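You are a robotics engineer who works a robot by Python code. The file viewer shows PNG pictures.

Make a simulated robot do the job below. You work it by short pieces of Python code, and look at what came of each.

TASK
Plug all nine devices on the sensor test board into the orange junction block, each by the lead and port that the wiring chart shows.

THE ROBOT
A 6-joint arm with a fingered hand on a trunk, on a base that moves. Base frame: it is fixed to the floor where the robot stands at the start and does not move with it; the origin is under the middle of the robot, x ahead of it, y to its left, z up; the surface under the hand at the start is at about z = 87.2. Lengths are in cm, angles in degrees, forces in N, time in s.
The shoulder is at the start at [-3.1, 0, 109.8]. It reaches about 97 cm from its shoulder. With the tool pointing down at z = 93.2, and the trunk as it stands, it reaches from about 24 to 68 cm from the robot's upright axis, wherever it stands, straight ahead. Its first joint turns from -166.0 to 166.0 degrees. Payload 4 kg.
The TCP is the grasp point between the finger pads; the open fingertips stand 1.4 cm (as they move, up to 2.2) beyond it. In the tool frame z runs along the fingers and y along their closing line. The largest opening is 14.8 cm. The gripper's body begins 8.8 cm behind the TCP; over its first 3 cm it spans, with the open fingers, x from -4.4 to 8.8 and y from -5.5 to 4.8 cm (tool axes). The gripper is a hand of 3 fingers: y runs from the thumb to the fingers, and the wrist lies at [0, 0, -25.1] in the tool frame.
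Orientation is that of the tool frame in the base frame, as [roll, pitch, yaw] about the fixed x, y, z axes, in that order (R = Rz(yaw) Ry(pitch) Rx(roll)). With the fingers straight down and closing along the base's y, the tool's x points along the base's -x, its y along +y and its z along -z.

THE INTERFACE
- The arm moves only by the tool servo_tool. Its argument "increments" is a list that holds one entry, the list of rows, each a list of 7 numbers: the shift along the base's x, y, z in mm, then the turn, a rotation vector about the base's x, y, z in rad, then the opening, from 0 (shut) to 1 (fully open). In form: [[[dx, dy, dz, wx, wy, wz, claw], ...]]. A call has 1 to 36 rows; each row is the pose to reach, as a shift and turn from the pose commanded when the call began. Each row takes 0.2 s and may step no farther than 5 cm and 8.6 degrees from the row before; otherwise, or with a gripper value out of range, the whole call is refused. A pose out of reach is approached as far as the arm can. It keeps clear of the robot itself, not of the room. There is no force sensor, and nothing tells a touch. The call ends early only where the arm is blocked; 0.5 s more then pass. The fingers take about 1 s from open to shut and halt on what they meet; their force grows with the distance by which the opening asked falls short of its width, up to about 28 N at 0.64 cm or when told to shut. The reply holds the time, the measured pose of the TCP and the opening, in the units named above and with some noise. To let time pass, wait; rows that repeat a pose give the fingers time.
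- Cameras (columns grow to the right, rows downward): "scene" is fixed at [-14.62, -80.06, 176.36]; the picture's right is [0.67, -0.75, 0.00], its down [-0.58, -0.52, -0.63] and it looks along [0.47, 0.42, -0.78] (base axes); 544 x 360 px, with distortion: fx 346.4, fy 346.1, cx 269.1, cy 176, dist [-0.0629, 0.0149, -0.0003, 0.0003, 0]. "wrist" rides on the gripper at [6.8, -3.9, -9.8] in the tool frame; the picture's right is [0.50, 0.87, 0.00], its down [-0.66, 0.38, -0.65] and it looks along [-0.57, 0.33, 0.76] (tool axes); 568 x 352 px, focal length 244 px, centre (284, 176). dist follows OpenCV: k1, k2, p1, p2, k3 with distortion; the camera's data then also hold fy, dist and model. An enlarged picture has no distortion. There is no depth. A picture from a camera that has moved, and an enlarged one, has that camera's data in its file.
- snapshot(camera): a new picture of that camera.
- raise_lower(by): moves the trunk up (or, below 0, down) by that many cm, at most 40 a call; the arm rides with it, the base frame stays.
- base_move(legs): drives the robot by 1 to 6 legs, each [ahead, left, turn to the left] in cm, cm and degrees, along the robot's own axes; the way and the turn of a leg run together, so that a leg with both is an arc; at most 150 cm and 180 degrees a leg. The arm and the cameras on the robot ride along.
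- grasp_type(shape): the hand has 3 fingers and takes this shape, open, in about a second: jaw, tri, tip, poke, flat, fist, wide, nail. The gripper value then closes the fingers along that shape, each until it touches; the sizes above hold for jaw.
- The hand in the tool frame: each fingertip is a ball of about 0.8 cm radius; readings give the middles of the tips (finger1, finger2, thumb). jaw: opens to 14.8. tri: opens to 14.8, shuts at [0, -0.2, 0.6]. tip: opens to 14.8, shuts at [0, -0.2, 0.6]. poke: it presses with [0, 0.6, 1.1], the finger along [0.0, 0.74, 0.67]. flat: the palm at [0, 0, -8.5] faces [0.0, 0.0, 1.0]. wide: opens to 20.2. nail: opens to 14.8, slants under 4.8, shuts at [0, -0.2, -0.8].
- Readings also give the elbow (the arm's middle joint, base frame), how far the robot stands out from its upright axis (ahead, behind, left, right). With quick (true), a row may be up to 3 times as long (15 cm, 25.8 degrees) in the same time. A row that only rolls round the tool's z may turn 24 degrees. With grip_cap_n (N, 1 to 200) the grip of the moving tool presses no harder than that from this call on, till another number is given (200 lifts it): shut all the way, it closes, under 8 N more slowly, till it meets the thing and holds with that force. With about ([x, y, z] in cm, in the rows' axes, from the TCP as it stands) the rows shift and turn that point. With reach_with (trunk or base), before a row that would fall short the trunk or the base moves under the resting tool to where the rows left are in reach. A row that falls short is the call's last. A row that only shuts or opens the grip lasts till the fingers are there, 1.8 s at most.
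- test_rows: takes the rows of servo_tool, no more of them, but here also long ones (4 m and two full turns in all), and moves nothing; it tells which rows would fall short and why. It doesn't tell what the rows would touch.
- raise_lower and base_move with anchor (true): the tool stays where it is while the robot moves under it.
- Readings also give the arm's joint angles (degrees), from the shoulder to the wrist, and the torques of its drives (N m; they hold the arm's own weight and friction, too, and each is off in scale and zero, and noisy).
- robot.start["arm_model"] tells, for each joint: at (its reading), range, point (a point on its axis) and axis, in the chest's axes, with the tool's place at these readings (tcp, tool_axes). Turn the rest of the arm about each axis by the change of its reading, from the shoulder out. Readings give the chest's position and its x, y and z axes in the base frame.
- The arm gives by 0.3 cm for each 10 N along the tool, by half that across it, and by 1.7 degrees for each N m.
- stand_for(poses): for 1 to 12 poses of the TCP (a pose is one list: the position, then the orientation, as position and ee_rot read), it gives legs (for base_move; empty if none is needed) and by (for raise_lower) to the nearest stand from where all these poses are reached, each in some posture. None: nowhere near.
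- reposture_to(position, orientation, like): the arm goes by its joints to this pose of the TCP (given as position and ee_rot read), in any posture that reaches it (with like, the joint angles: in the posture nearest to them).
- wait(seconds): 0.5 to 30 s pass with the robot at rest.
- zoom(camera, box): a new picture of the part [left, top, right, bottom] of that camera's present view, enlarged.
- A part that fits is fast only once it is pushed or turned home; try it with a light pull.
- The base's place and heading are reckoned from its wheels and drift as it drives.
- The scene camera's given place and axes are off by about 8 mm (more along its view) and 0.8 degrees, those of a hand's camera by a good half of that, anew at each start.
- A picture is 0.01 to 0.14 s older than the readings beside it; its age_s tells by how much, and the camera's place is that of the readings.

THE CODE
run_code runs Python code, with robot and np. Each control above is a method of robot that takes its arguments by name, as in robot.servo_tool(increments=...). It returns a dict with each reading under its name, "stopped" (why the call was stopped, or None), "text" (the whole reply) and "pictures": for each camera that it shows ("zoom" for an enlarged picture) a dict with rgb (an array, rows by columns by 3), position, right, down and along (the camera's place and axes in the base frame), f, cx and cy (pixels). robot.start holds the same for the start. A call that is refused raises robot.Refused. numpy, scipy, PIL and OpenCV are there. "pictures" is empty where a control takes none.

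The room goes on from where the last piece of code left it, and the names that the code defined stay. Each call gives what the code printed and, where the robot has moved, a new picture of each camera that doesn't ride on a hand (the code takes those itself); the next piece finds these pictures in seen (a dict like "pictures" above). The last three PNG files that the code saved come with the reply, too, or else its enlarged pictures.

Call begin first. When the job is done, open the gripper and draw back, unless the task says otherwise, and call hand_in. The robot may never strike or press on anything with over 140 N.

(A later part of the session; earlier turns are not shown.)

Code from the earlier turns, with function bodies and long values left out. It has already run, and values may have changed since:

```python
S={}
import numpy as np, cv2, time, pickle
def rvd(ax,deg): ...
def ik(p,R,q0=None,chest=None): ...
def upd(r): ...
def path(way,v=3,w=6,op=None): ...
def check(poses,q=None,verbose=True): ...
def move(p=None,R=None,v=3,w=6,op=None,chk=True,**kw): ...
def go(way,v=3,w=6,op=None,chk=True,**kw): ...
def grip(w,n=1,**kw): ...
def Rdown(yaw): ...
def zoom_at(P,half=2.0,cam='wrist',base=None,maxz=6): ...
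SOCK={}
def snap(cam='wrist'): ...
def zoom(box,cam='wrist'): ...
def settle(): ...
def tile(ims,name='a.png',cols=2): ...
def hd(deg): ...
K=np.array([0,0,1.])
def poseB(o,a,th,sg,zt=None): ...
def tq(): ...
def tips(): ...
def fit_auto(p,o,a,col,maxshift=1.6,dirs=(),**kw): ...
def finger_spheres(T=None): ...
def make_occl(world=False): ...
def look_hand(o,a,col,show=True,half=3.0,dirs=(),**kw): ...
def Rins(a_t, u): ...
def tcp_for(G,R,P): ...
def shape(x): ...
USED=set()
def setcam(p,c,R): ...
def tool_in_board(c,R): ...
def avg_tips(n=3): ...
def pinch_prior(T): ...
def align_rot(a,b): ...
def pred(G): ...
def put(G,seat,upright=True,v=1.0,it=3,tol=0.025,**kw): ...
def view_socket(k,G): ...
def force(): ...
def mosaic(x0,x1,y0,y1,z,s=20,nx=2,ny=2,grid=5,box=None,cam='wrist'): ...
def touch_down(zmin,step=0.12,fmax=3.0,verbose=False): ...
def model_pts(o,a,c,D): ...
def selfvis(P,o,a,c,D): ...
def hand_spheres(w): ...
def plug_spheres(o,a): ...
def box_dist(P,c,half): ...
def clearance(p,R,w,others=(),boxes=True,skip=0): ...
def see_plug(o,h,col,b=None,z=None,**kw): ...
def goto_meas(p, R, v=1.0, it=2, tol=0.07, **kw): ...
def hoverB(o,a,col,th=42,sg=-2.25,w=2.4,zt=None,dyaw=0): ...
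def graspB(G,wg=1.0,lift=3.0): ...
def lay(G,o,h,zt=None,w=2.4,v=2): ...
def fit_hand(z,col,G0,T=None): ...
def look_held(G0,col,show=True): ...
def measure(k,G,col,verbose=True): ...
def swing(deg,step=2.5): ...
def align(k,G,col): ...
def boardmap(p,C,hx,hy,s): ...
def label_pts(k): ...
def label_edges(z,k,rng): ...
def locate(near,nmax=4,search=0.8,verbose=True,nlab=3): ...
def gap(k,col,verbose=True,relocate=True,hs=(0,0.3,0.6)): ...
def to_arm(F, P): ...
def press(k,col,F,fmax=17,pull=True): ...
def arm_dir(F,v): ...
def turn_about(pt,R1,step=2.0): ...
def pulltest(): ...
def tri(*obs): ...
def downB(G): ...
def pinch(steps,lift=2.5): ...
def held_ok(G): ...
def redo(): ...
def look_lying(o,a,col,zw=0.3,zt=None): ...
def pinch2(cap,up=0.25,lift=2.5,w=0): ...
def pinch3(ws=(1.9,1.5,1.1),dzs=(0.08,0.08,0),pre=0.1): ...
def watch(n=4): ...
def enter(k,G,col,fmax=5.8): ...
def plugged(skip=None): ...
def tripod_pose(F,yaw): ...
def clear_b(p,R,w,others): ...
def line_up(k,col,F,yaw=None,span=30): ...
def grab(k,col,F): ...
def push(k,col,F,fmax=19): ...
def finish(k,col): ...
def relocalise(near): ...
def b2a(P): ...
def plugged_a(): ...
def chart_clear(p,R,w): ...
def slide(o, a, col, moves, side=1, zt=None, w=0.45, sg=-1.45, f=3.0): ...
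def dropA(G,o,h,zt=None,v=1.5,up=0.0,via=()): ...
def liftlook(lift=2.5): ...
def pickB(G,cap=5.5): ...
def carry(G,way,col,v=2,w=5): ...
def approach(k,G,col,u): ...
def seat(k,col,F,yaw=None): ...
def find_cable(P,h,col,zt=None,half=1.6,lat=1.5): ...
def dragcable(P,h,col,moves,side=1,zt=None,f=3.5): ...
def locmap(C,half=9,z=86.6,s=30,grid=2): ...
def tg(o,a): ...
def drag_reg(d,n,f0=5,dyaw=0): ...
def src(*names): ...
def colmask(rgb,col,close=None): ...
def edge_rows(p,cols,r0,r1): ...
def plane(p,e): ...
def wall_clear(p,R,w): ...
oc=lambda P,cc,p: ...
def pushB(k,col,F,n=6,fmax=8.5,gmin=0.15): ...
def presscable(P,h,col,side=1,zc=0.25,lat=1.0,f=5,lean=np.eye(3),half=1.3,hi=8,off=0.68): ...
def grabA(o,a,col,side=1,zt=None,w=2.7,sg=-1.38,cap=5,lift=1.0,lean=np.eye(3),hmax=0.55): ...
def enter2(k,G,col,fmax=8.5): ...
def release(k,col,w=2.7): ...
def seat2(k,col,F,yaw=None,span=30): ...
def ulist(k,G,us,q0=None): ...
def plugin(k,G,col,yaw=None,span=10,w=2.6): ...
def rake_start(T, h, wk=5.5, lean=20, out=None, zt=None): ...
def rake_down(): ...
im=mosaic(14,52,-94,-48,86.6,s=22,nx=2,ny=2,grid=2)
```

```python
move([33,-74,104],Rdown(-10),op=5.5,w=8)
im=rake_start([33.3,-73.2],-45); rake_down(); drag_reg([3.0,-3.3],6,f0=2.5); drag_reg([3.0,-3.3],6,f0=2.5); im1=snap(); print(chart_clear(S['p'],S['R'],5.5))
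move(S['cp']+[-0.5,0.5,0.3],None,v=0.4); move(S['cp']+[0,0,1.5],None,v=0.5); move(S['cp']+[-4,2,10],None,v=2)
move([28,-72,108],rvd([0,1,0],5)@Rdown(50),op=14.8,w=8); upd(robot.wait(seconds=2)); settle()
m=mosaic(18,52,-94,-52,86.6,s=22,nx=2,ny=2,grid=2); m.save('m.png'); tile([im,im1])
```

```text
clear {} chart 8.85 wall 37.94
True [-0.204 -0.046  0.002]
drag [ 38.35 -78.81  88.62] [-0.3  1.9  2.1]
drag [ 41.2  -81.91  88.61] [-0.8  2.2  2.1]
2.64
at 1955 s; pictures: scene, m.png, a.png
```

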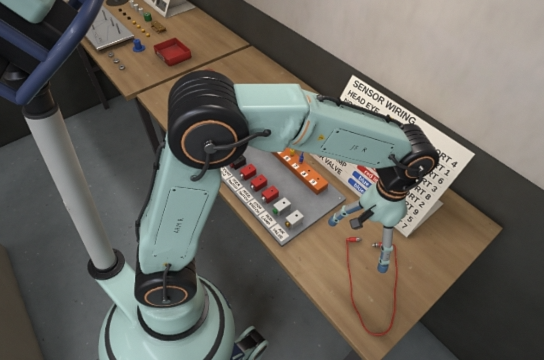

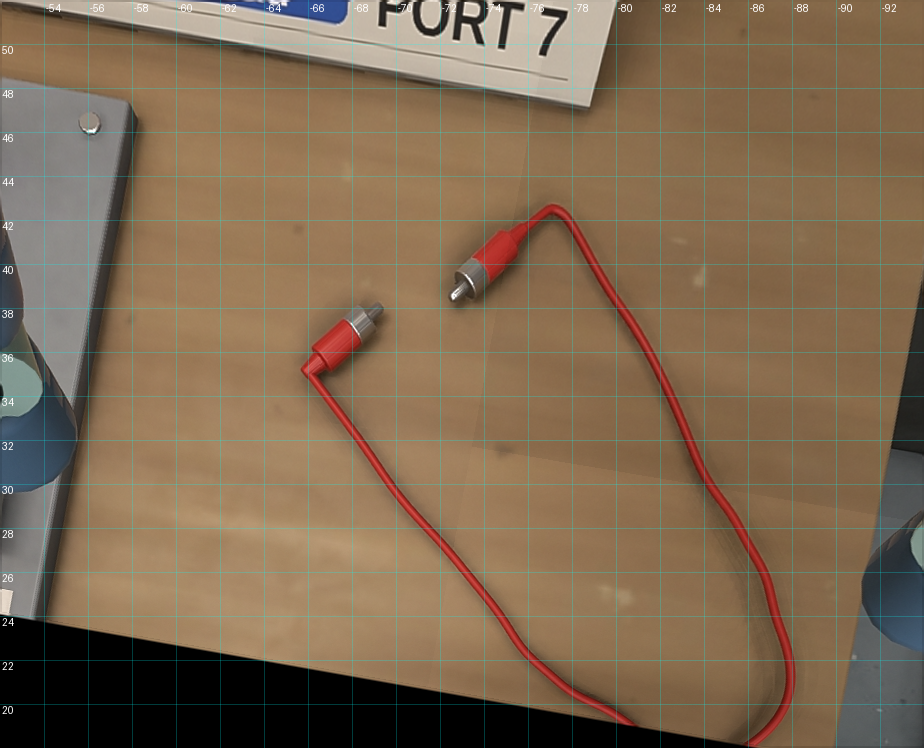

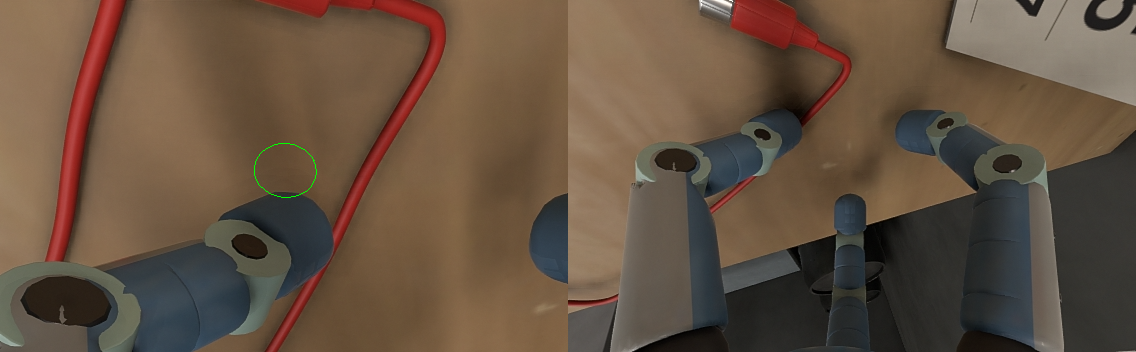

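```python
P=see_plug([37.5,-68.8],-48,'r'); go([([33,-70,104],Rdown(-40)),([36,-68,100],Rdown(-138))],op=3,w=8)
G=grabA(P['o'],P['a'],'r',side=-1,w=2.6,sg=-1.15,lift=1.0); im=[G['im0'],G['im']]
G['o']=np.array([1.15,-0.3,0.7]); o=dropA(G,[37.2,-63.6],50,up=0.2,v=0.8); move(S['cp']+[0,-1,6],None,op=6); upd(robot.wait(seconds=1.5)); settle()
P=see_plug(o[:2],50,'r'); tile(im+[P['im'],zoom([290,190,450,350],'scene')])
```

```text
plug [ 37.49 -68.63  86.67] head -47.7 inl 95 113
chart 6.56 wall 33.24
lying [ 37.81 -68.55  86.71] head -48.4 az 0.0 inl 87 96
touch True [-0.06 -0.02  0.03]
grabA 1.79 [ 1.27  0.94  0.44 -1.33  0.81  0.45  0.02 -1.58  0.57]
inl 55 67 plug o [ 1.076 -0.864 -0.325] a [ 0.965  0.12  -0.232] tilt 103.4 | tips s [ 0.248 -2.219 -1.313] dist [1.791 2.013 0.84 ]
plug [ 37.36 -62.95  86.67] head 45.2 inl 116 122
at 1985 s; pictures: scene, a.png
```

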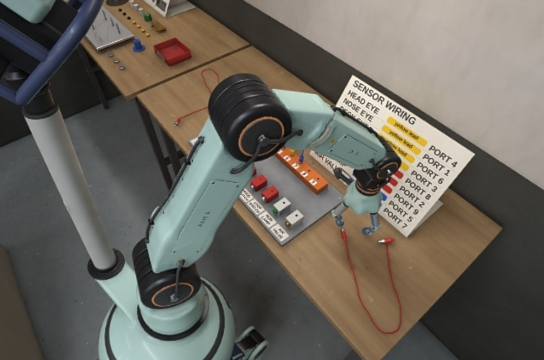

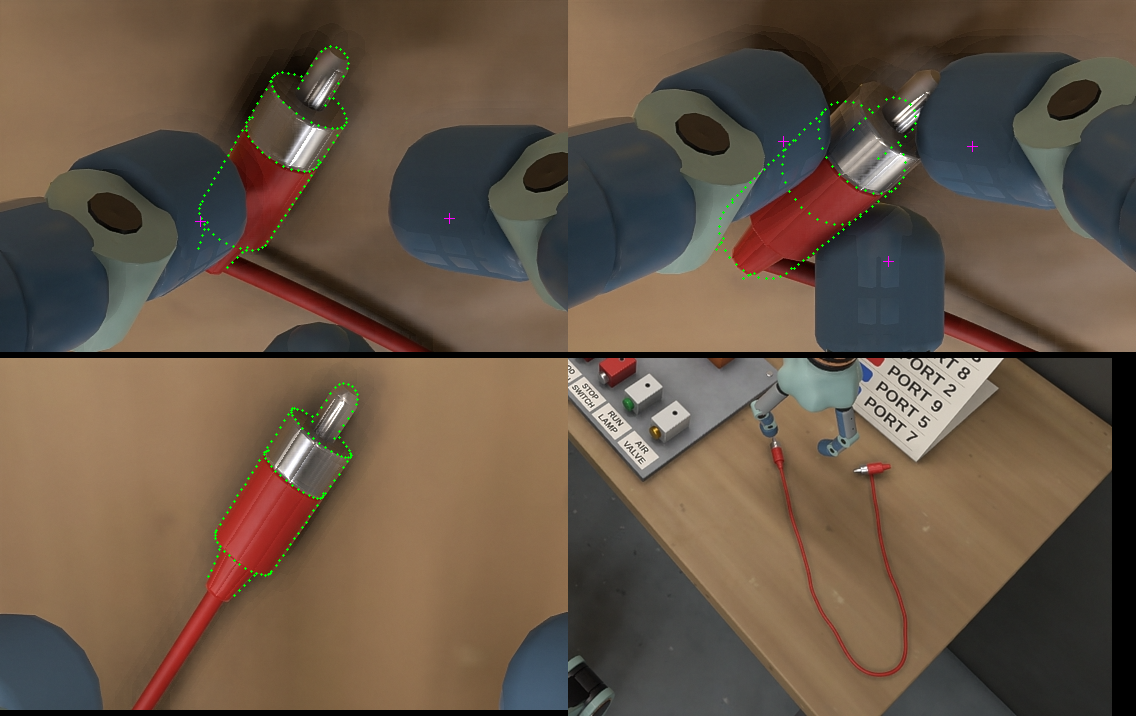

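```python
p,R=poseB(P['o'],P['a'],39,-2.15); print(clearance(p,R,2.4),ik(p,R,S['r']['joint angles'])); move(p+[0,0,10],R,op=3,w=8)
G=hoverB(P['o'],P['a'],'r',th=39,sg=-2.15); G=pickB(G); im=[G['im']]
u=130; R=Rins(G['a'],u); D=b2a(SOCK['P9'])
way=[(np.array([39,-58,96.]),rvd(K,20)@S['cR']),(tcp_for(G,R,D+[-1,-1,7]),R)]
ps=path(way,2,5,None); print(check(ps,verbose=False),min(chart_clear(q[0],q[1],1.1) for q in ps),min(min(clearance(q[0],q[1],1.1,plugged_a()).values()) for q in ps))
G=carry(G,way,'r'); tile(im+[G['im'],G['b'],zoom([270,150,470,350],'scene')])
```

```text
{'board': 6.24, 'blk': 10.16} (array([ 46.603,  36.939,   0.   , 116.141,  75.605,  60.42 ,  23.811]), np.float64(3.67116760778242e-14))
lying [ 37.48 -62.92  86.7 ] head 45.1 az -0.0 inl 46 50
lying [ 37.66 -62.93  86.68] head 44.7 az -0.0 inl 79 86
touch True rel [-0.02  0.08 -0.13] dz 0.02 [0.5 0.3 4.1]
pinch 1.36 [ 1.32  0.56  0.54 -1.35  0.56  0.52  0.07 -1.26  0.51]
   up 1.4 [ 1.23  0.52  0.48 -1.25  0.53  0.47  0.04 -1.02  0.28]
inl 47 51 spread 0.0 plug o [-0.016 -0.777  2.309] a [-0.003 -0.646  0.763] tilt 40.2 | tips s [-2.237 -2.245 -1.392] dist [1.255 1.254 1.497]
   held: s -2.24 off 0.19 colour 1.00
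(np.float64(1.1964108869050108e-10), np.float64(9.703742307027733), array([-14.713,  13.505,   0.   , 119.168, -68.462,  40.885, 118.813])) 10.29 5.73
  tilt 40 41 49   held: s -2.24 off 0.28 colour 1.00
  tilt 40 50 51   held: s -2.23 off 0.23 colour 1.00
at 2009 s; pictures: scene, a.png
```

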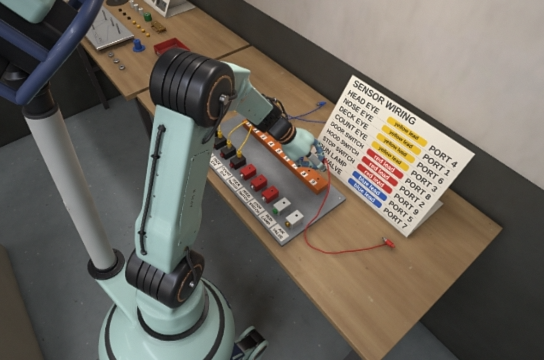

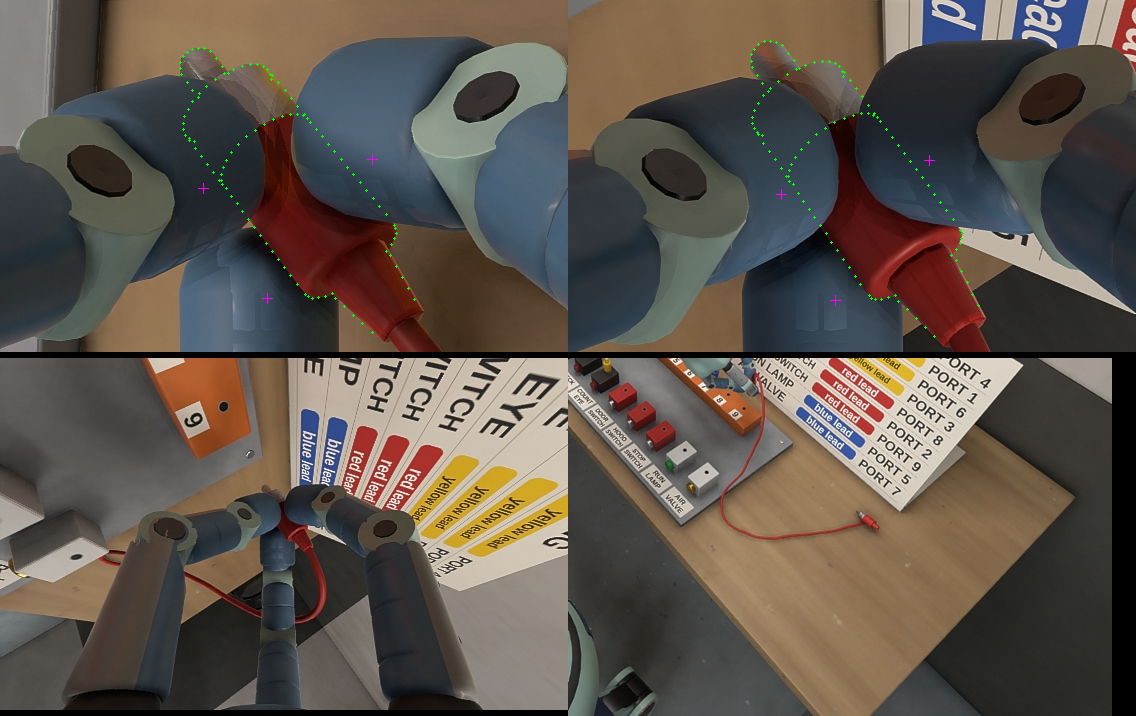

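```python
G=approach('P9',G,'r',u); im0=G['im']; F=enter2('P9',G,'r',fmax=9.5); tile([im0,F['im'],snap()])
```

```text
rings ['P9', 'P8', 'D8', 'D9'] labels ['P9', 'P8', 'D9'] 64 rot [ 0.03  0.03 -0.06] shift [-0.18  0.06  0.06] res 0.5
inl 49 51 spread 0.0 plug o [ 0.035 -0.782  2.345] a [ 0.036 -0.646  0.763] tilt 40.3 | tips s [-2.136 -2.324 -1.49 ] dist [1.235 1.22  1.39 ]
  seat [-0.221 -0.24   2.934] tip [-0.227 -0.242  2.184] axis [-0.008 -0.002 -1.   ]
rings ['P9', 'P8', 'D8'] labels ['P9', 'P8', 'D9'] 63 rot [ 0.02 -0.01 -0.05] shift [-0.16  0.06  0.02] res 0.4
inl 49 50 spread 0.0 plug o [ 0.037 -0.784  2.344] a [ 0.037 -0.648  0.761] tilt 40.5 | tips s [-2.135 -2.324 -1.486] dist [1.235 1.222 1.392]
  seat [-0.059 -0.065  1.978] tip [-0.061 -0.062  1.228] axis [-0.003  0.005 -1.   ]
rings ['P9', 'P8', 'D8'] labels ['P9', 'P8', 'D9'] 55 rot [ 0.05  0.04 -0.05] shift [-0.14  0.05  0.01] res 0.4
inl 47 50 spread 0.0 plug o [ 0.038 -0.786  2.342] a [ 0.037 -0.65   0.759] tilt 40.6 | tips s [-2.134 -2.324 -1.482] dist [1.237 1.222 1.394]
  seat [-0.066 -0.066  1.448] tip [-0.07  -0.06   0.699] axis [-0.005  0.007 -1.   ]
   held: s -2.23 off 0.25 colour 1.00
start [0.05 0.01] 1.26
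   [-0.07 -0.1 ] 0.76 [-0.8  0.5  1.7]
   [-0.03 -0.01] 0.67 [0.5 0.3 2.7]
   [-0.1   0.08] 0.48 [-0.2  0.   3.6]
   [-0.04 -0.08] 0.49 [-1.3  0.7  5.1]
   [-0.09  0.03] 0.37 [-0.3  0.1  6. ]
rings ['P8', 'D8'] labels ['P8', 'D9'] 31 rot [ 0.13  0.03 -0.01] shift [-0.06  0.06  0.01] res 0.3
gap P9 [-0.01 -0.03  0.63] axis [ 0.01  0.03 -1.  ] inl 40 40 [(0.21, 25), (0.63, 40), (0.63, 40), (0.63, 40)]
[-0.5  0.3  6.2] gap 0.61 [-0.01 -0.  ] 35 tipz [2.49 2.7  1.75] s 1.99 w 1.32
[ 0.6 -0.5  4.7] gap 0.61 [-0.03  0.01] 35 tipz [2.36 2.57 1.61] s 1.85 w 1.31
[-0.1  0.6  5.6] gap 0.58 [0.   0.05] 34 tipz [2.23 2.44 1.48] s 1.75 w 1.31
[-0.1  0.5  5.1] gap 0.59 [0.   0.05] 31 tipz [2.1  2.3  1.35] s 1.61 w 1.35
at 2020 s; pictures: scene, a.png
```

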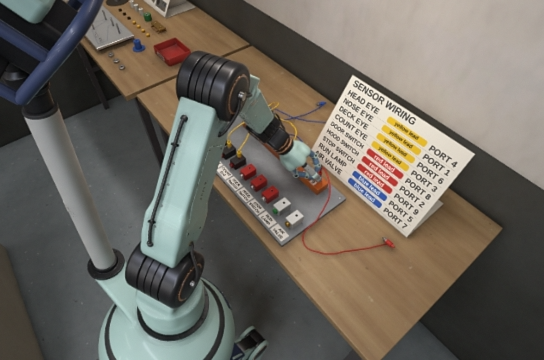

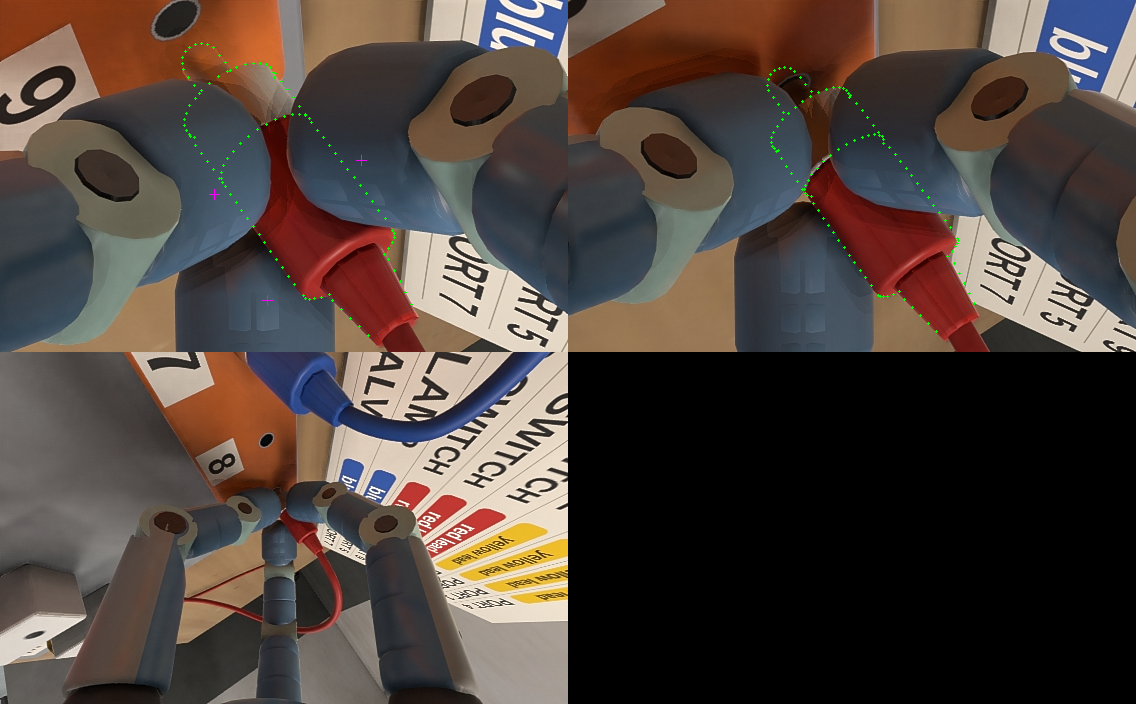

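```python
move(S['cp']+[0,0,0.1],None,v=0.2); grip(2.7,6,grip_cap_n=200); settle(); F=gap('P9','r',hs=(0.3,0.6))
if F['gap']<0.72 and F['a'][2]<-0.97 and F['nin']>45:
    move(S['cp']+[0,0,0.5],None,v=0.3); settle(); F=gap('P9','r',hs=(0.3,0.6)); F=seat2('P9','r',F,yaw=-62,span=0)
else: tile([F['im'],snap()])
```

```text
rings ['P9', 'P8', 'D8'] labels ['P8', 'D9'] 33 rot [-0.05 -0.01  0.06] shift [-0.11  0.04  0.05] res 0.4
gap P9 [ 0.02 -0.08  0.53] axis [-0.03  0.11 -0.99] inl 86 99 [(0.34, 64), (0.53, 85), (0.53, 86), (0.53, 86)]
rings ['P9', 'P8', 'D8'] labels ['P8', 'D9'] 35 rot [-0.04  0.07 -0.02] shift [-0.21  0.04  0.05] res 0.6
gap P9 [ 0.02 -0.08  0.53] axis [-0.02  0.12 -0.99] inl 95 104 [(0.17, 60), (0.53, 94), (0.53, 95), (0.53, 94)]
yaw -62 clear 0.5
rings ['P8', 'D7'] labels ['P8', 'D8', 'D7'] 55 rot [-0.07 -0.14  0.05] shift [-0.08 -0.07  0.02] res 0.2
gap P9 [ 0.04 -0.06  0.65] axis [-0.05  0.07 -1.  ] inl 75 88 [(0.65, 75), (0.65, 75), (0.65, 75), (0.65, 75)]
   in tool [ 0.08 -0.26  0.27] [-0.04  0.03  1.  ]
grab 0.53 [ 0.99  0.61  0.58 -0.99  0.76  0.62 -0.04 -0.96  0.61]
gap P9 [ 0.01 -0.01  0.47] axis [-0.02  0.01 -1.  ] inl 23 24 [(0.47, 23), (0.48, 23), (0.47, 23), (0.47, 23)]
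   centre [ 0.14 -0.02  2.6 ]
push [(-0.11, 4.9), (0.19, 6.7), (0.17, 9.1), (0.3, 11.1), (0.39, 13.2), (0.63, 10.7), (0.81, 14.8), (0.84, 16.5), (0.83, 21.4)] [ 1.   3.4 21.4] [ 0.1  -0.01 -0.75]
rings ['P8', 'D8', 'D7'] labels ['P8', 'P7', 'D8', 'D7'] 49 rot [-0.19 -0.16  0.1 ] shift [-0.17 -0.09  0.04] res 0.5
gap P9 [ 0.    0.   -0.01] axis [-0.   -0.01 -1.  ] inl 24 24 [(0.15, 21), (-0.01, 24), (0.82, 10), (-0.01, 24)]
pull True [(0.03, 16.7), (0.05, 12.3), (0.04, 8.2), (0.08, 1.5), (0.09, 0.6), (0.27, -1.3), (0.29, -3.6), (0.32, -5.2)]
  back [0.8 4.4 3.3] 0.16
rings ['P8', 'D7'] labels ['P9', 'P8', 'D8', 'D7'] 53 rot [ 0.11 -0.06  0.01] shift [-0.02 -0.07  0.  ] res 0.2
gap P9 [0.   0.01 0.13] axis [-0.01 -0.03 -1.  ] inl 77 88 [(0.13, 77), (0.13, 76), (0.13, 77)]
NOT DONE P9
at 2044 s; pictures: scene, a.png
```

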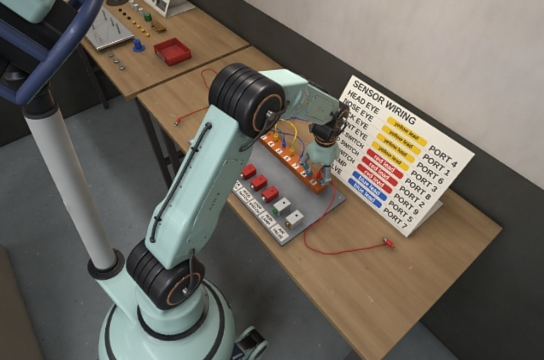

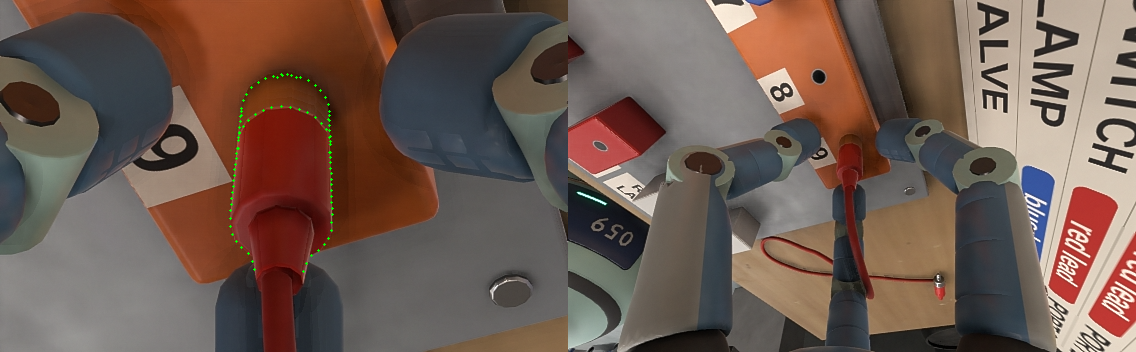

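```python
USED.add('P9')
move(S['cp']+[0,0,13],None,v=1.0,op=4.5)
R=Rins(np.array([0,-0.72,0.69]),150); p=b2a(SOCK['P9'])+[-6,0,7.5]; print(min(clearance(p,R,8,plugged_a()).values()),chart_clear(p,R,8))
move(p+[0,0,7],R,op=8); move(p,R); settle(); F=gap('P9','r',hs=(0,0.3)); b=snap()
move(S['cp']+[0,0,10],None); move([31,-70,110],rvd([0,1,0],5)@Rdown(50),op=14.8,w=8); settle()
m=mosaic(22,52,-92,-46,86.6,s=22,nx=2,ny=2,grid=2); m.save('m.png'); tile([F['z'],F['im'],b,zoom_at([41,-76,86.7],4)])
```

```text
3.45 13.56
rings ['D8'] labels ['P9'] 28 rot [ 0.03  0.04 -0.04] shift [-0.15  0.02  0.09] res 0.2
gap P9 [ 0.   -0.01 -0.05] axis [-0.01  0.05 -1.  ] inl 72 82 [(-0.08, 68), (-0.05, 72), (-0.09, 66), (-0.08, 68)]
at 2056 s; pictures: scene, m.png, a.png
```

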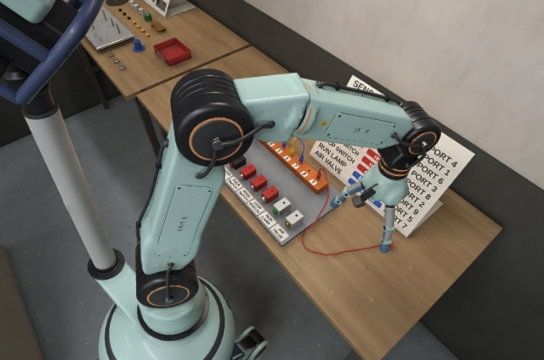

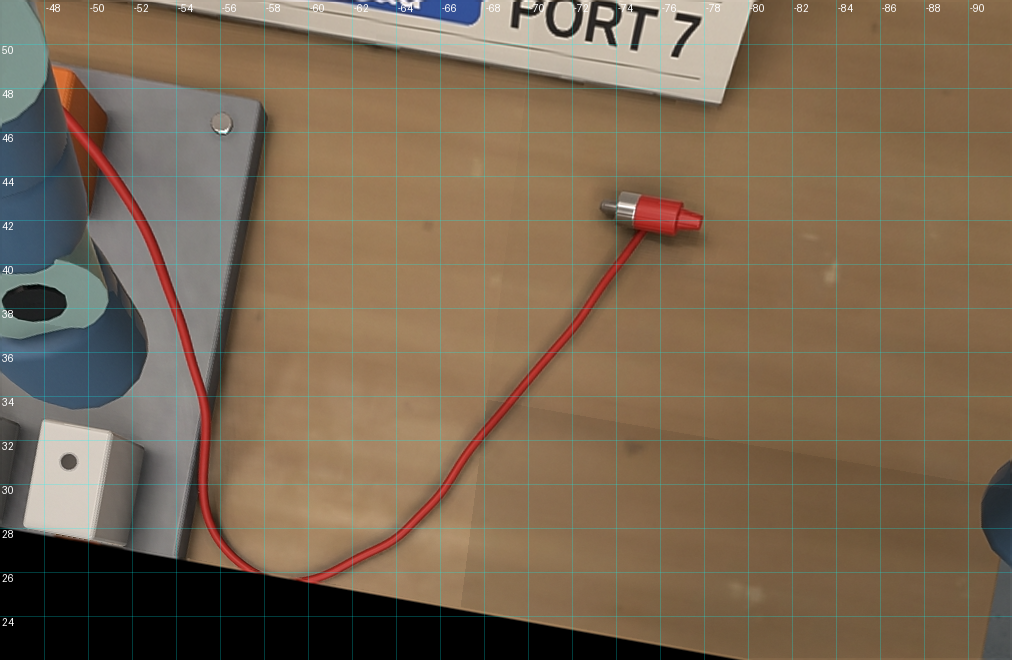

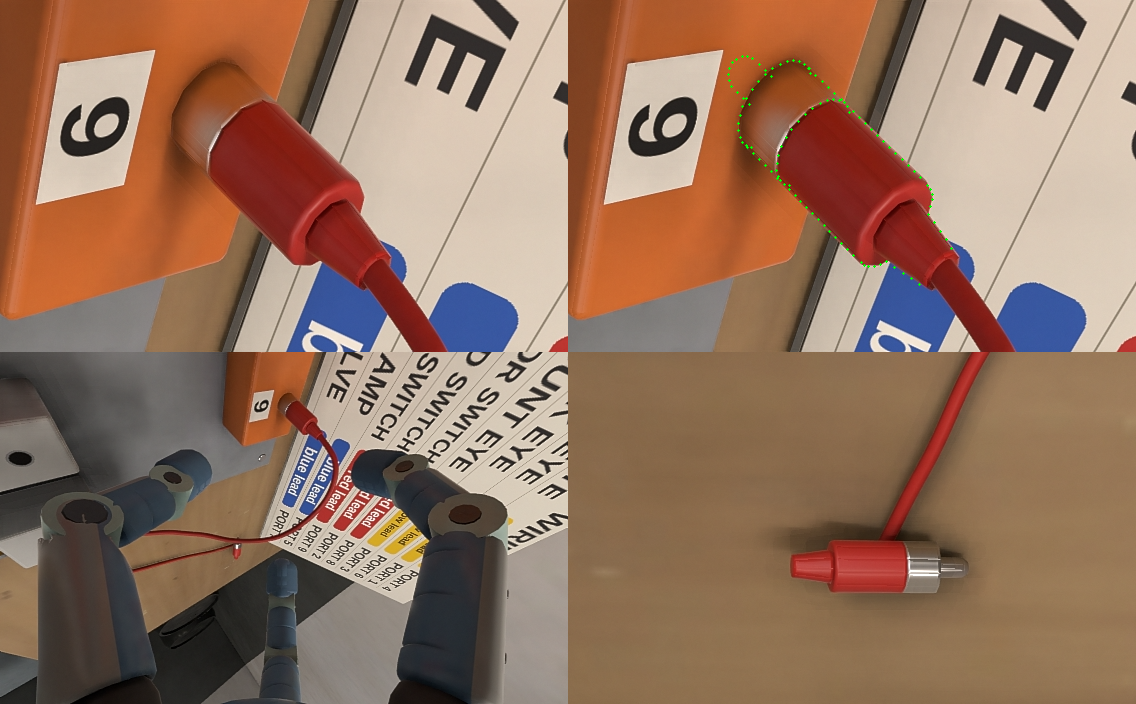

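```python
P=see_plug([42.6,-74.1],83,'r'); move([40,-75,102],Rdown(-7),op=3,w=8)
G=grabA(P['o'],P['a'],'r',side=-1,w=2.7,sg=-1.95,lift=1.5); im=[G['im0'],G['im']]
move(S['cp']+[-4,-2,9],None,v=1); settle(); im.append(zoom_at(S['p'],4.5)); im.append(zoom_at(S['p'],7,'scene')); tile(im)
```

```text
plug [ 42.52 -74.01  86.68] head 80.1 inl 78 116
chart 3.49 wall 30.35
lying [ 42.56 -74.19  86.75] head 76.4 az -0.0 inl 73 89
touch True [ 0.13 -0.07  0.  ]
grabA 1.48 [ 1.27  0.89  0.48 -1.07  0.64  0.38  0.02 -1.27  0.52]
inl 49 61 plug o [ 1.941 -0.671  0.634] a [ 0.978 -0.137 -0.157] tilt 99.1 | tips s [-0.879 -3.085 -1.833] dist [1.491 1.156 0.973]
at 2072 s; pictures: scene, a.png
```

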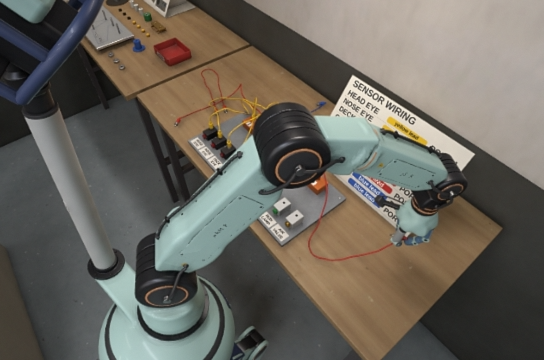

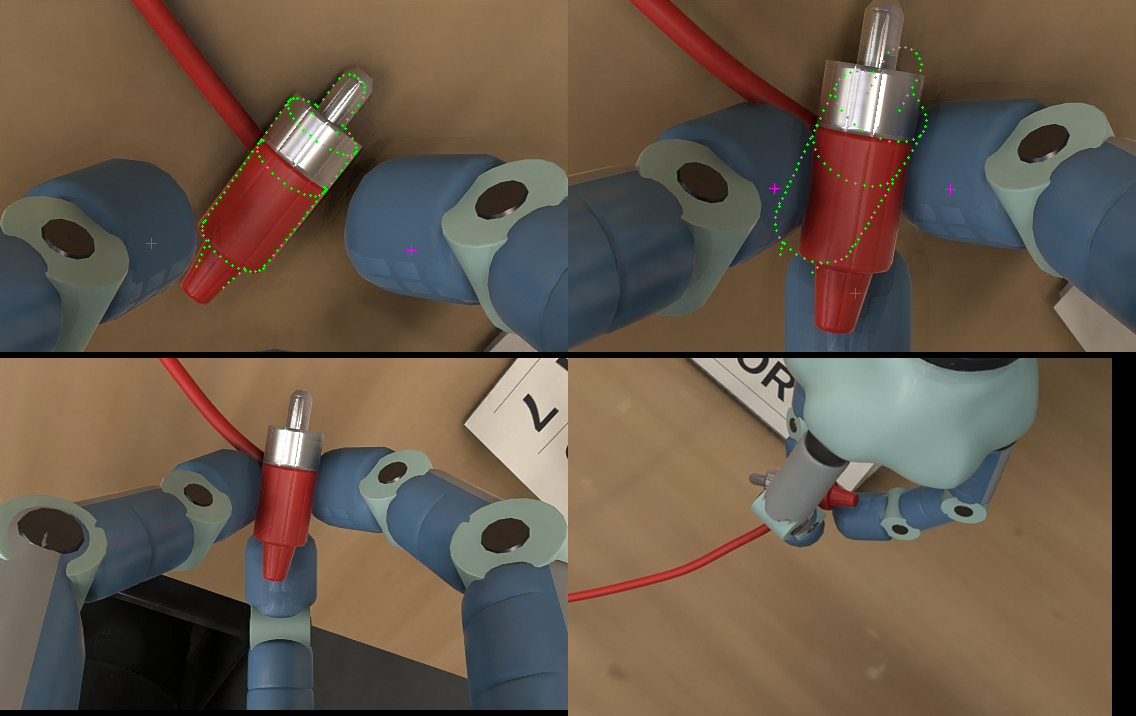

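```python
p=S['cp'].copy(); im=[]
for d,yw in(([-1.5,-3,1],-67),([-3,-6,2],-135)):
    move(p+d,Rdown(yw),v=1,w=4); settle(); im+= [zoom_at(S['p'],4.5),zoom_at(S['p'],8,'scene')]
tile(im)
```

```text
at 2080 s; pictures: scene, a.png
```

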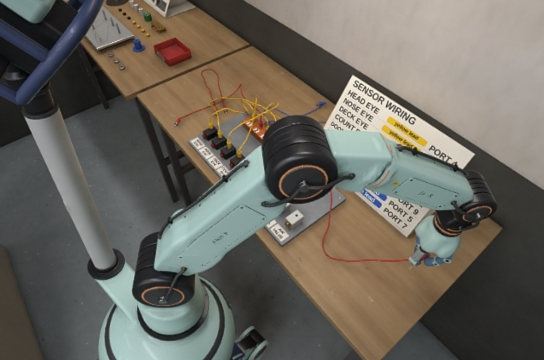

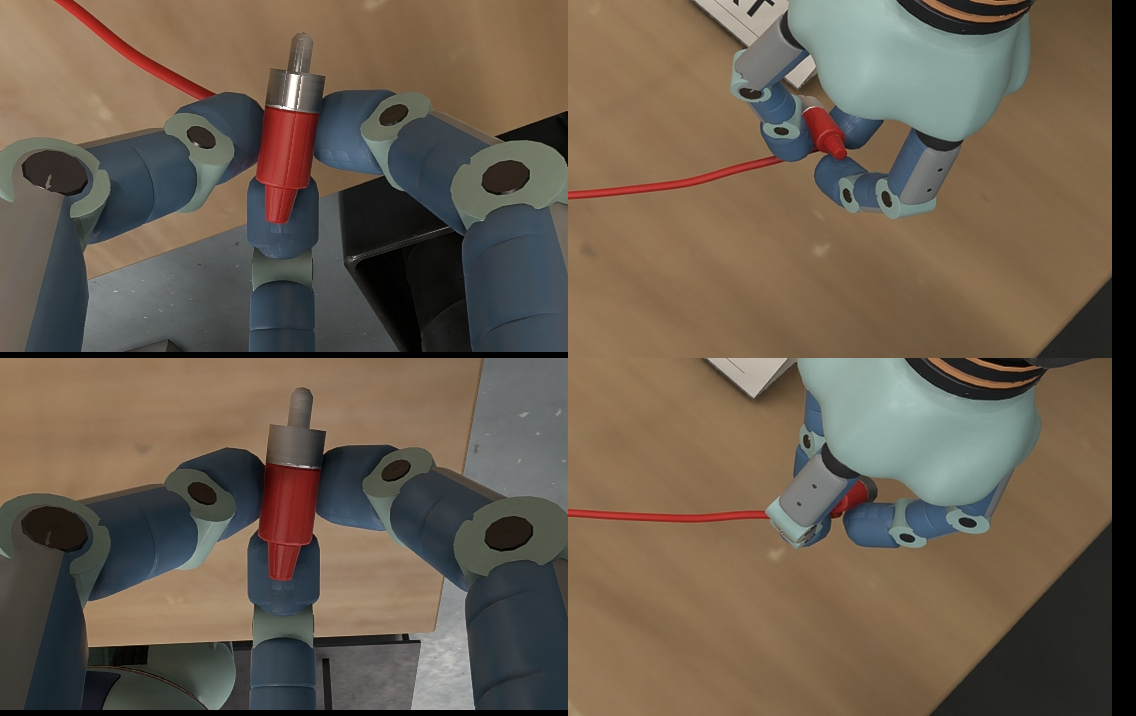

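```python
R=Rdown(-135); p=np.array([39.5,-75.5,87.6]); print(chart_clear(p,R,3),chart_clear(p+[0,0,8],R,3))
move(p+[-1,-2,6],R,v=1); move(p+[0,0,1.2],R,v=0.8); print(touch_down(p[2]-0.5,step=0.15,fmax=2.5),S['p']); move(S['cp']+[0,0,0.1],None); grip(3.0,4,grip_cap_n=200); move(S['cp']+[0,0,2.5],None,v=0.8)
move([36,-74,97],Rdown(-135),op=9); upd(robot.wait(seconds=2)); settle(); tile([snap(),zoom_at([40,-76,86.7],5),zoom_at([40,-76,86.7],10,'scene')])
```

```text
2.42 4.0
True [ 39.46 -75.62  87.53]
at 2096 s; pictures: scene, a.png
```

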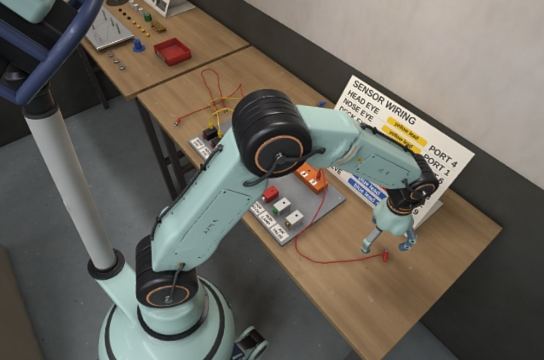

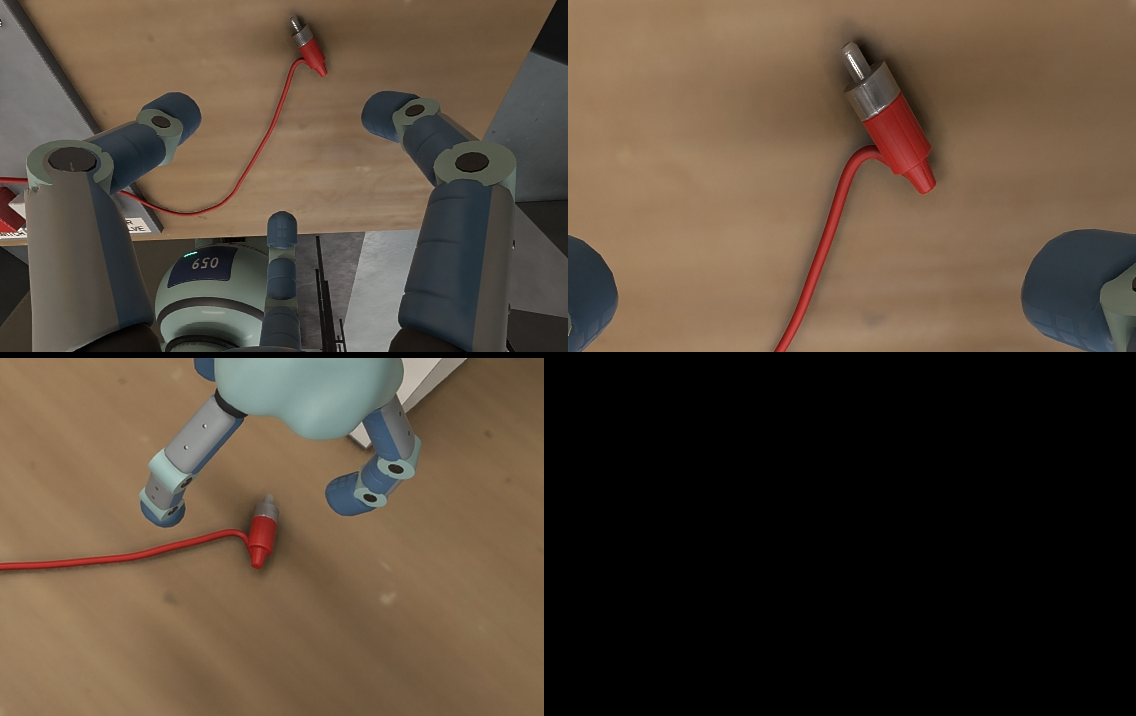

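```python
P=see_plug([41.5,-75.3],0,'r'); im=[P['im']]
move([26,-80,108],Rdown(-70),op=14.8,w=8); move([20,-88,112],rvd(hd(150),-18)@Rdown(-45),w=8); settle(); b1=snap()
move([26,-88,108],None); settle(); b2=snap(); tile(im+[b1,b2]); print(b1['position'],b1['along'])
```

```text
plug [ 41.16 -75.76  86.68] head -10.0 inl 19 30
[ 20.329 -83.221 123.73 ] [-0.044 -0.401 -0.915]
at 2101 s; pictures: scene, a.png
```

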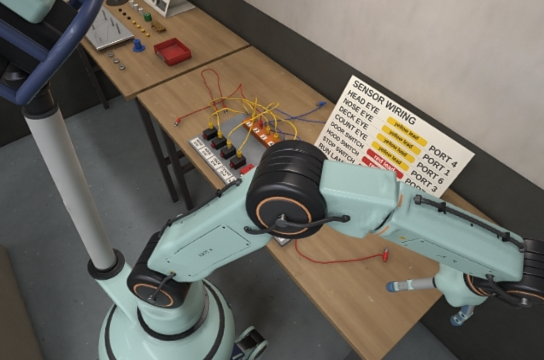

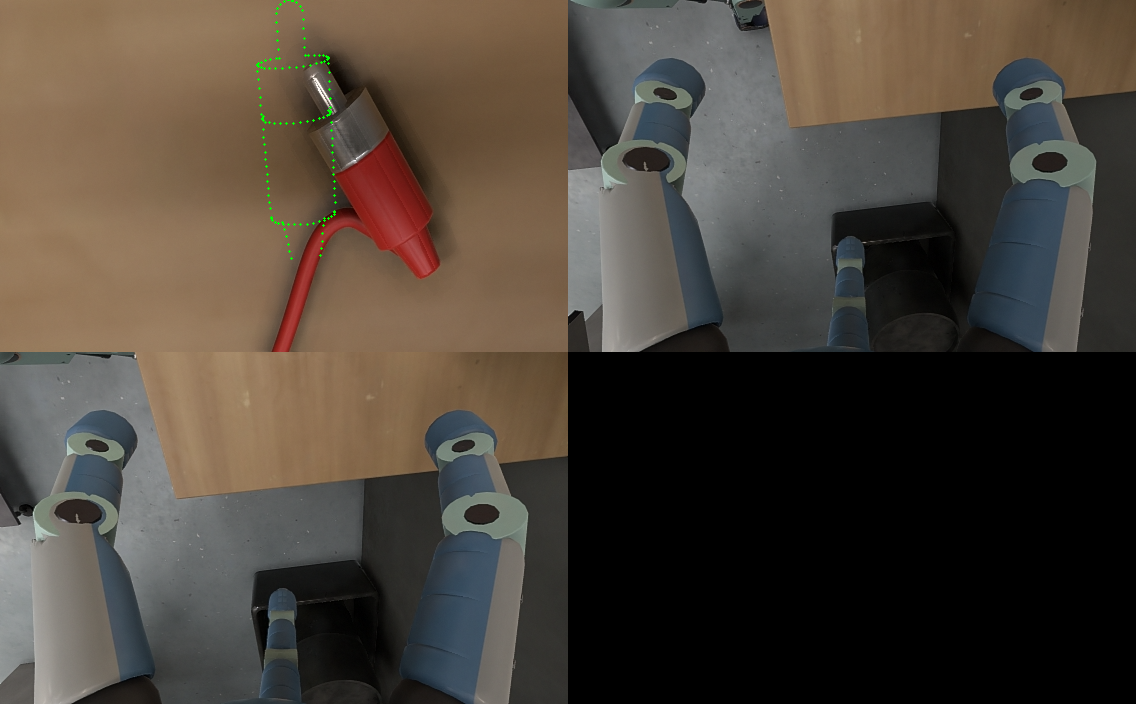

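```python
move([34,-78,102],Rdown(-70),op=10,w=8); settle()
P=see_plug([40.0,-76.5],17,'r'); im=[P['im']]; tile(im)
if P['nin']>70:
    G=grabA(P['o'],P['a'],'r',side=-1,w=2.7,sg=-1.12,lift=1.5); tile(im+[G['im0'],G['im'],snap()])
```

```text
plug [ 40.03 -76.25  86.68] head 19.9 inl 98 118
chart 4.04 wall 33.13
lying [ 40.12 -76.04  86.66] head 19.8 az 0.0 inl 100 104
touch True [-0.09 -0.01  0.  ]
grabA 1.71 [ 1.19  0.89  0.55 -1.05  0.78  0.38  0.04 -1.54  0.52]
inl 80 82 plug o [ 0.909 -0.273  0.905] a [ 0.977  0.212 -0.008] tilt 90.5 | tips s [ 0.524 -1.623 -1.178] dist [1.132 1.381 1.248]
at 2116 s; pictures: scene, a.png
```

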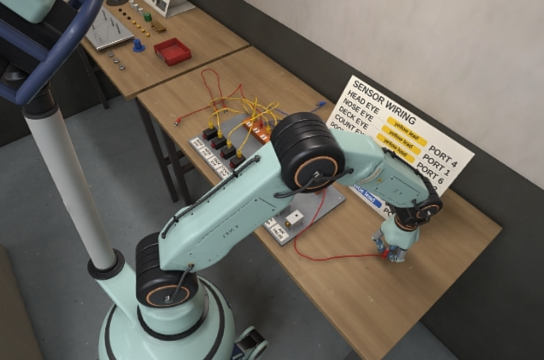

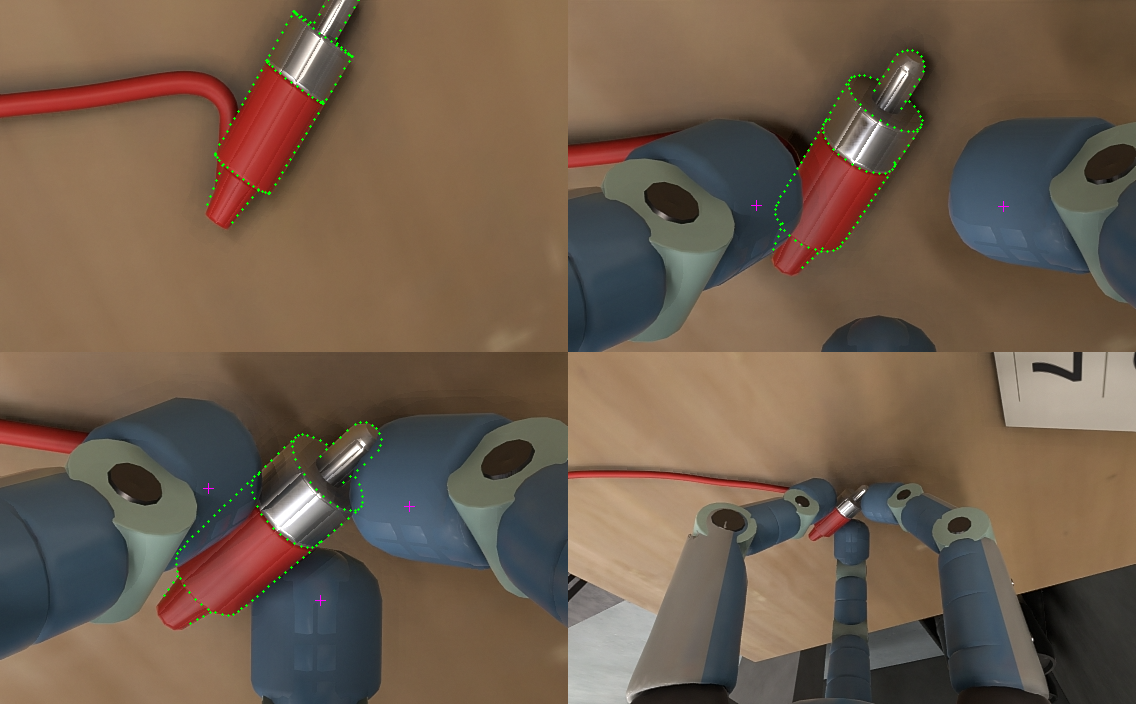

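```python
way=[(np.array([33,-82,93.]),Rdown(-125)),(np.array([22,-85,95.]),Rdown(-198))]
print(check(path(way,1.2,4,None),verbose=False)); go(way,1.2,4); settle(); S['tq0']=tq()
tile([zoom_at(S['p'],4.5),zoom([280,160,440,360],'scene'),snap()])
```

```text
(np.float64(9.612897203365353e-09), np.float64(3.390016838024316), array([ 54.461,  23.527,   0.   , 104.206,   9.807,  47.504, 136.714]))
at 2123 s; pictures: scene, a.png
```

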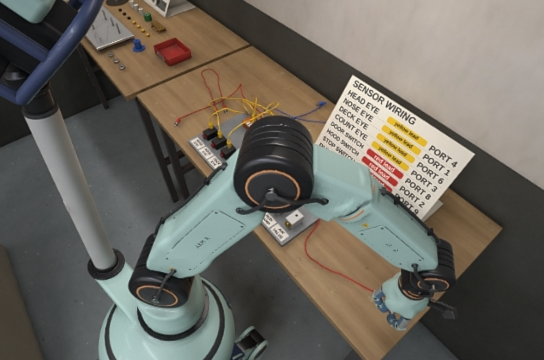

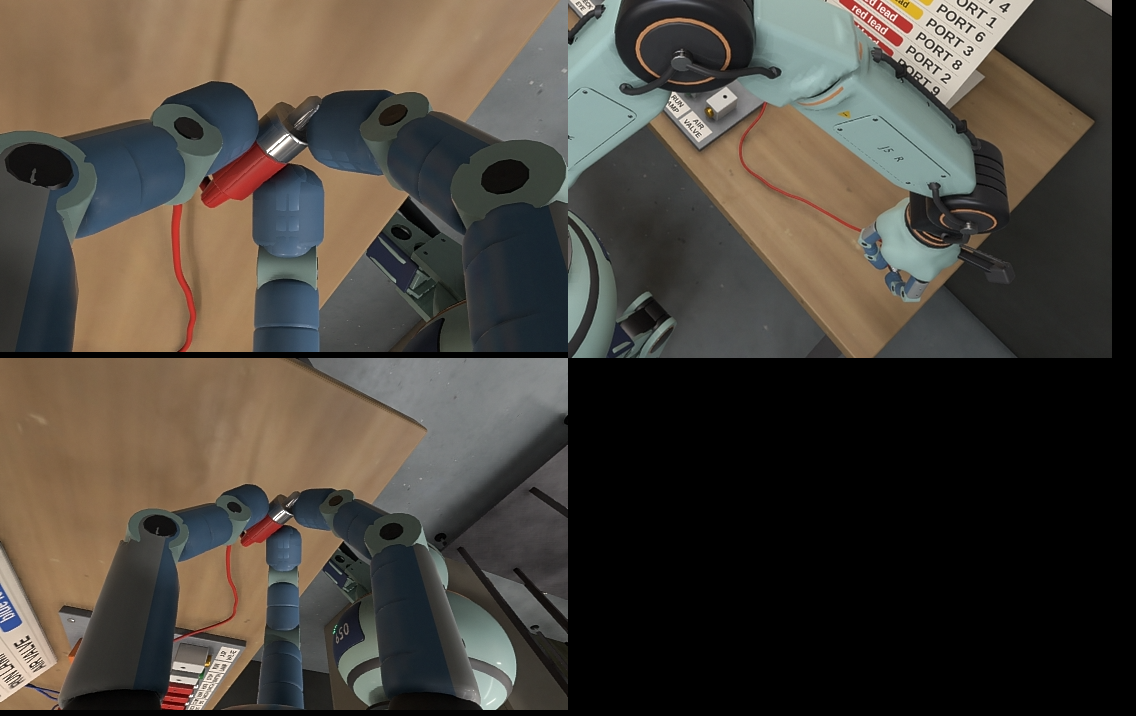

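```python
im=[]
for d in (4,3,2):
    move(S['cp']+d*hd(-122),None,v=0.7); settle(); print(np.round(S['p'],1),np.round(force(),1),S['r']['grip_width']); im.append(zoom_at(S['p']-2.0*hd(-122),5.5))
tile(im+[snap()])
```

```text
[ 19.8 -88.5  95. ] [ 0.3 -0.1 -1.5] 1.55
[ 18.3 -91.1  95. ] [ 0.5 -0.3 -2.4] 1.55
[ 17.2 -92.8  94.8] [ 0.5 -0.3 -2.8] 1.55
at 2128 s; pictures: scene, a.png
```

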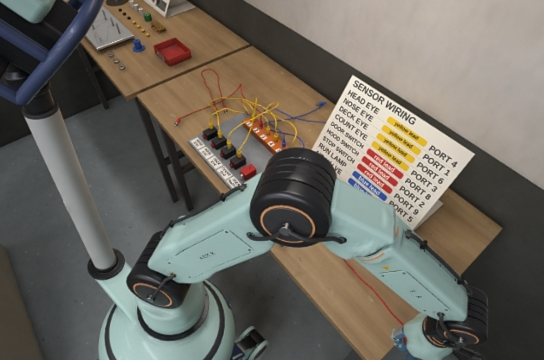

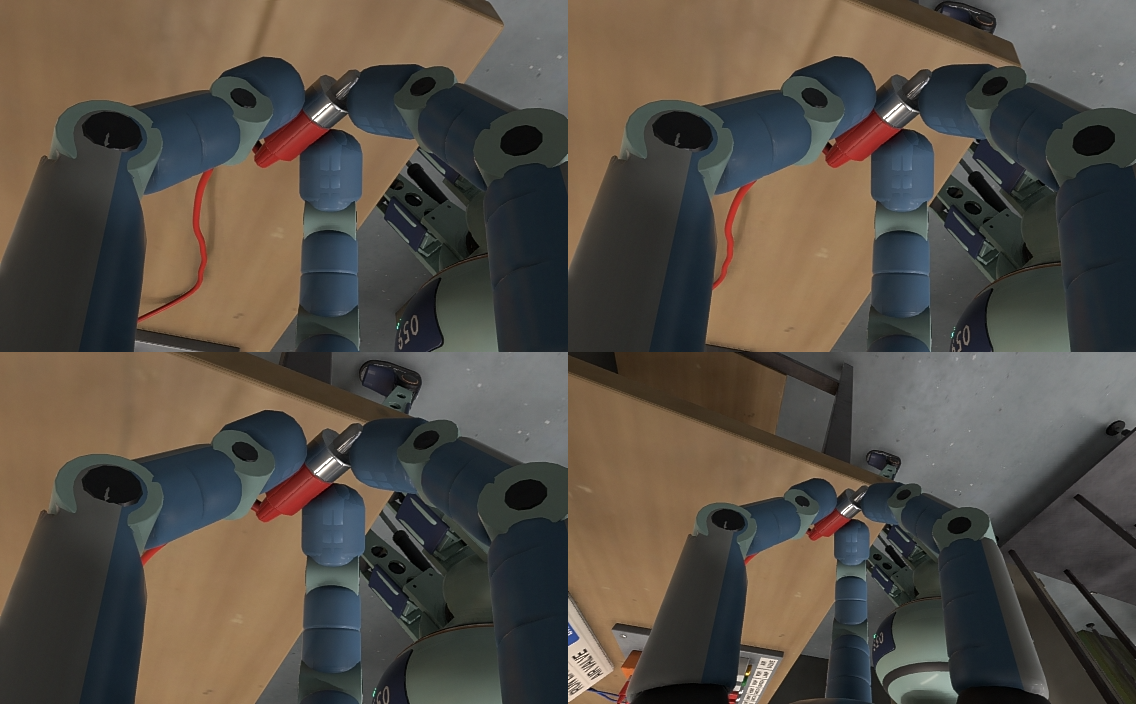

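```python
im=[]; S['tq0']=tq()
for i in range(4):
    move(S['cp']+1.1*hd(-122),None,v=0.4); settle(); f=force(); print(np.round(S['p'],1),np.round(f,1),S['r']['grip_width'],tips().ravel()); im.append(zoom_at(S['p']-2.0*hd(-122),4.5))
    if f@hd(58)>1.5: break
tile(im+[snap(),zoom([330,240,470,360],'scene')])
```

```text
[ 16.5 -93.7  95. ] [ 0.   0.1 -0.4] 1.55 [ 1.19  0.89  0.55 -0.96  0.67  0.5   0.01 -1.7   0.59]
[ 16.  -94.6  94.9] [ 0.2  0.1 -0.7] 1.55 [ 1.19  0.89  0.55 -0.96  0.67  0.5   0.01 -1.7   0.59]
[ 15.4 -95.5  94.9] [ 0.1  0.  -1.3] 1.55 [ 1.19  0.89  0.55 -0.96  0.67  0.5   0.01 -1.7   0.59]
[ 15.  -96.4  95. ] [ 0.3  0.1 -1.3] 1.55 [ 1.19  0.89  0.55 -0.96  0.67  0.5   0.01 -1.7   0.59]
at 2134 s; pictures: scene, a.png
```

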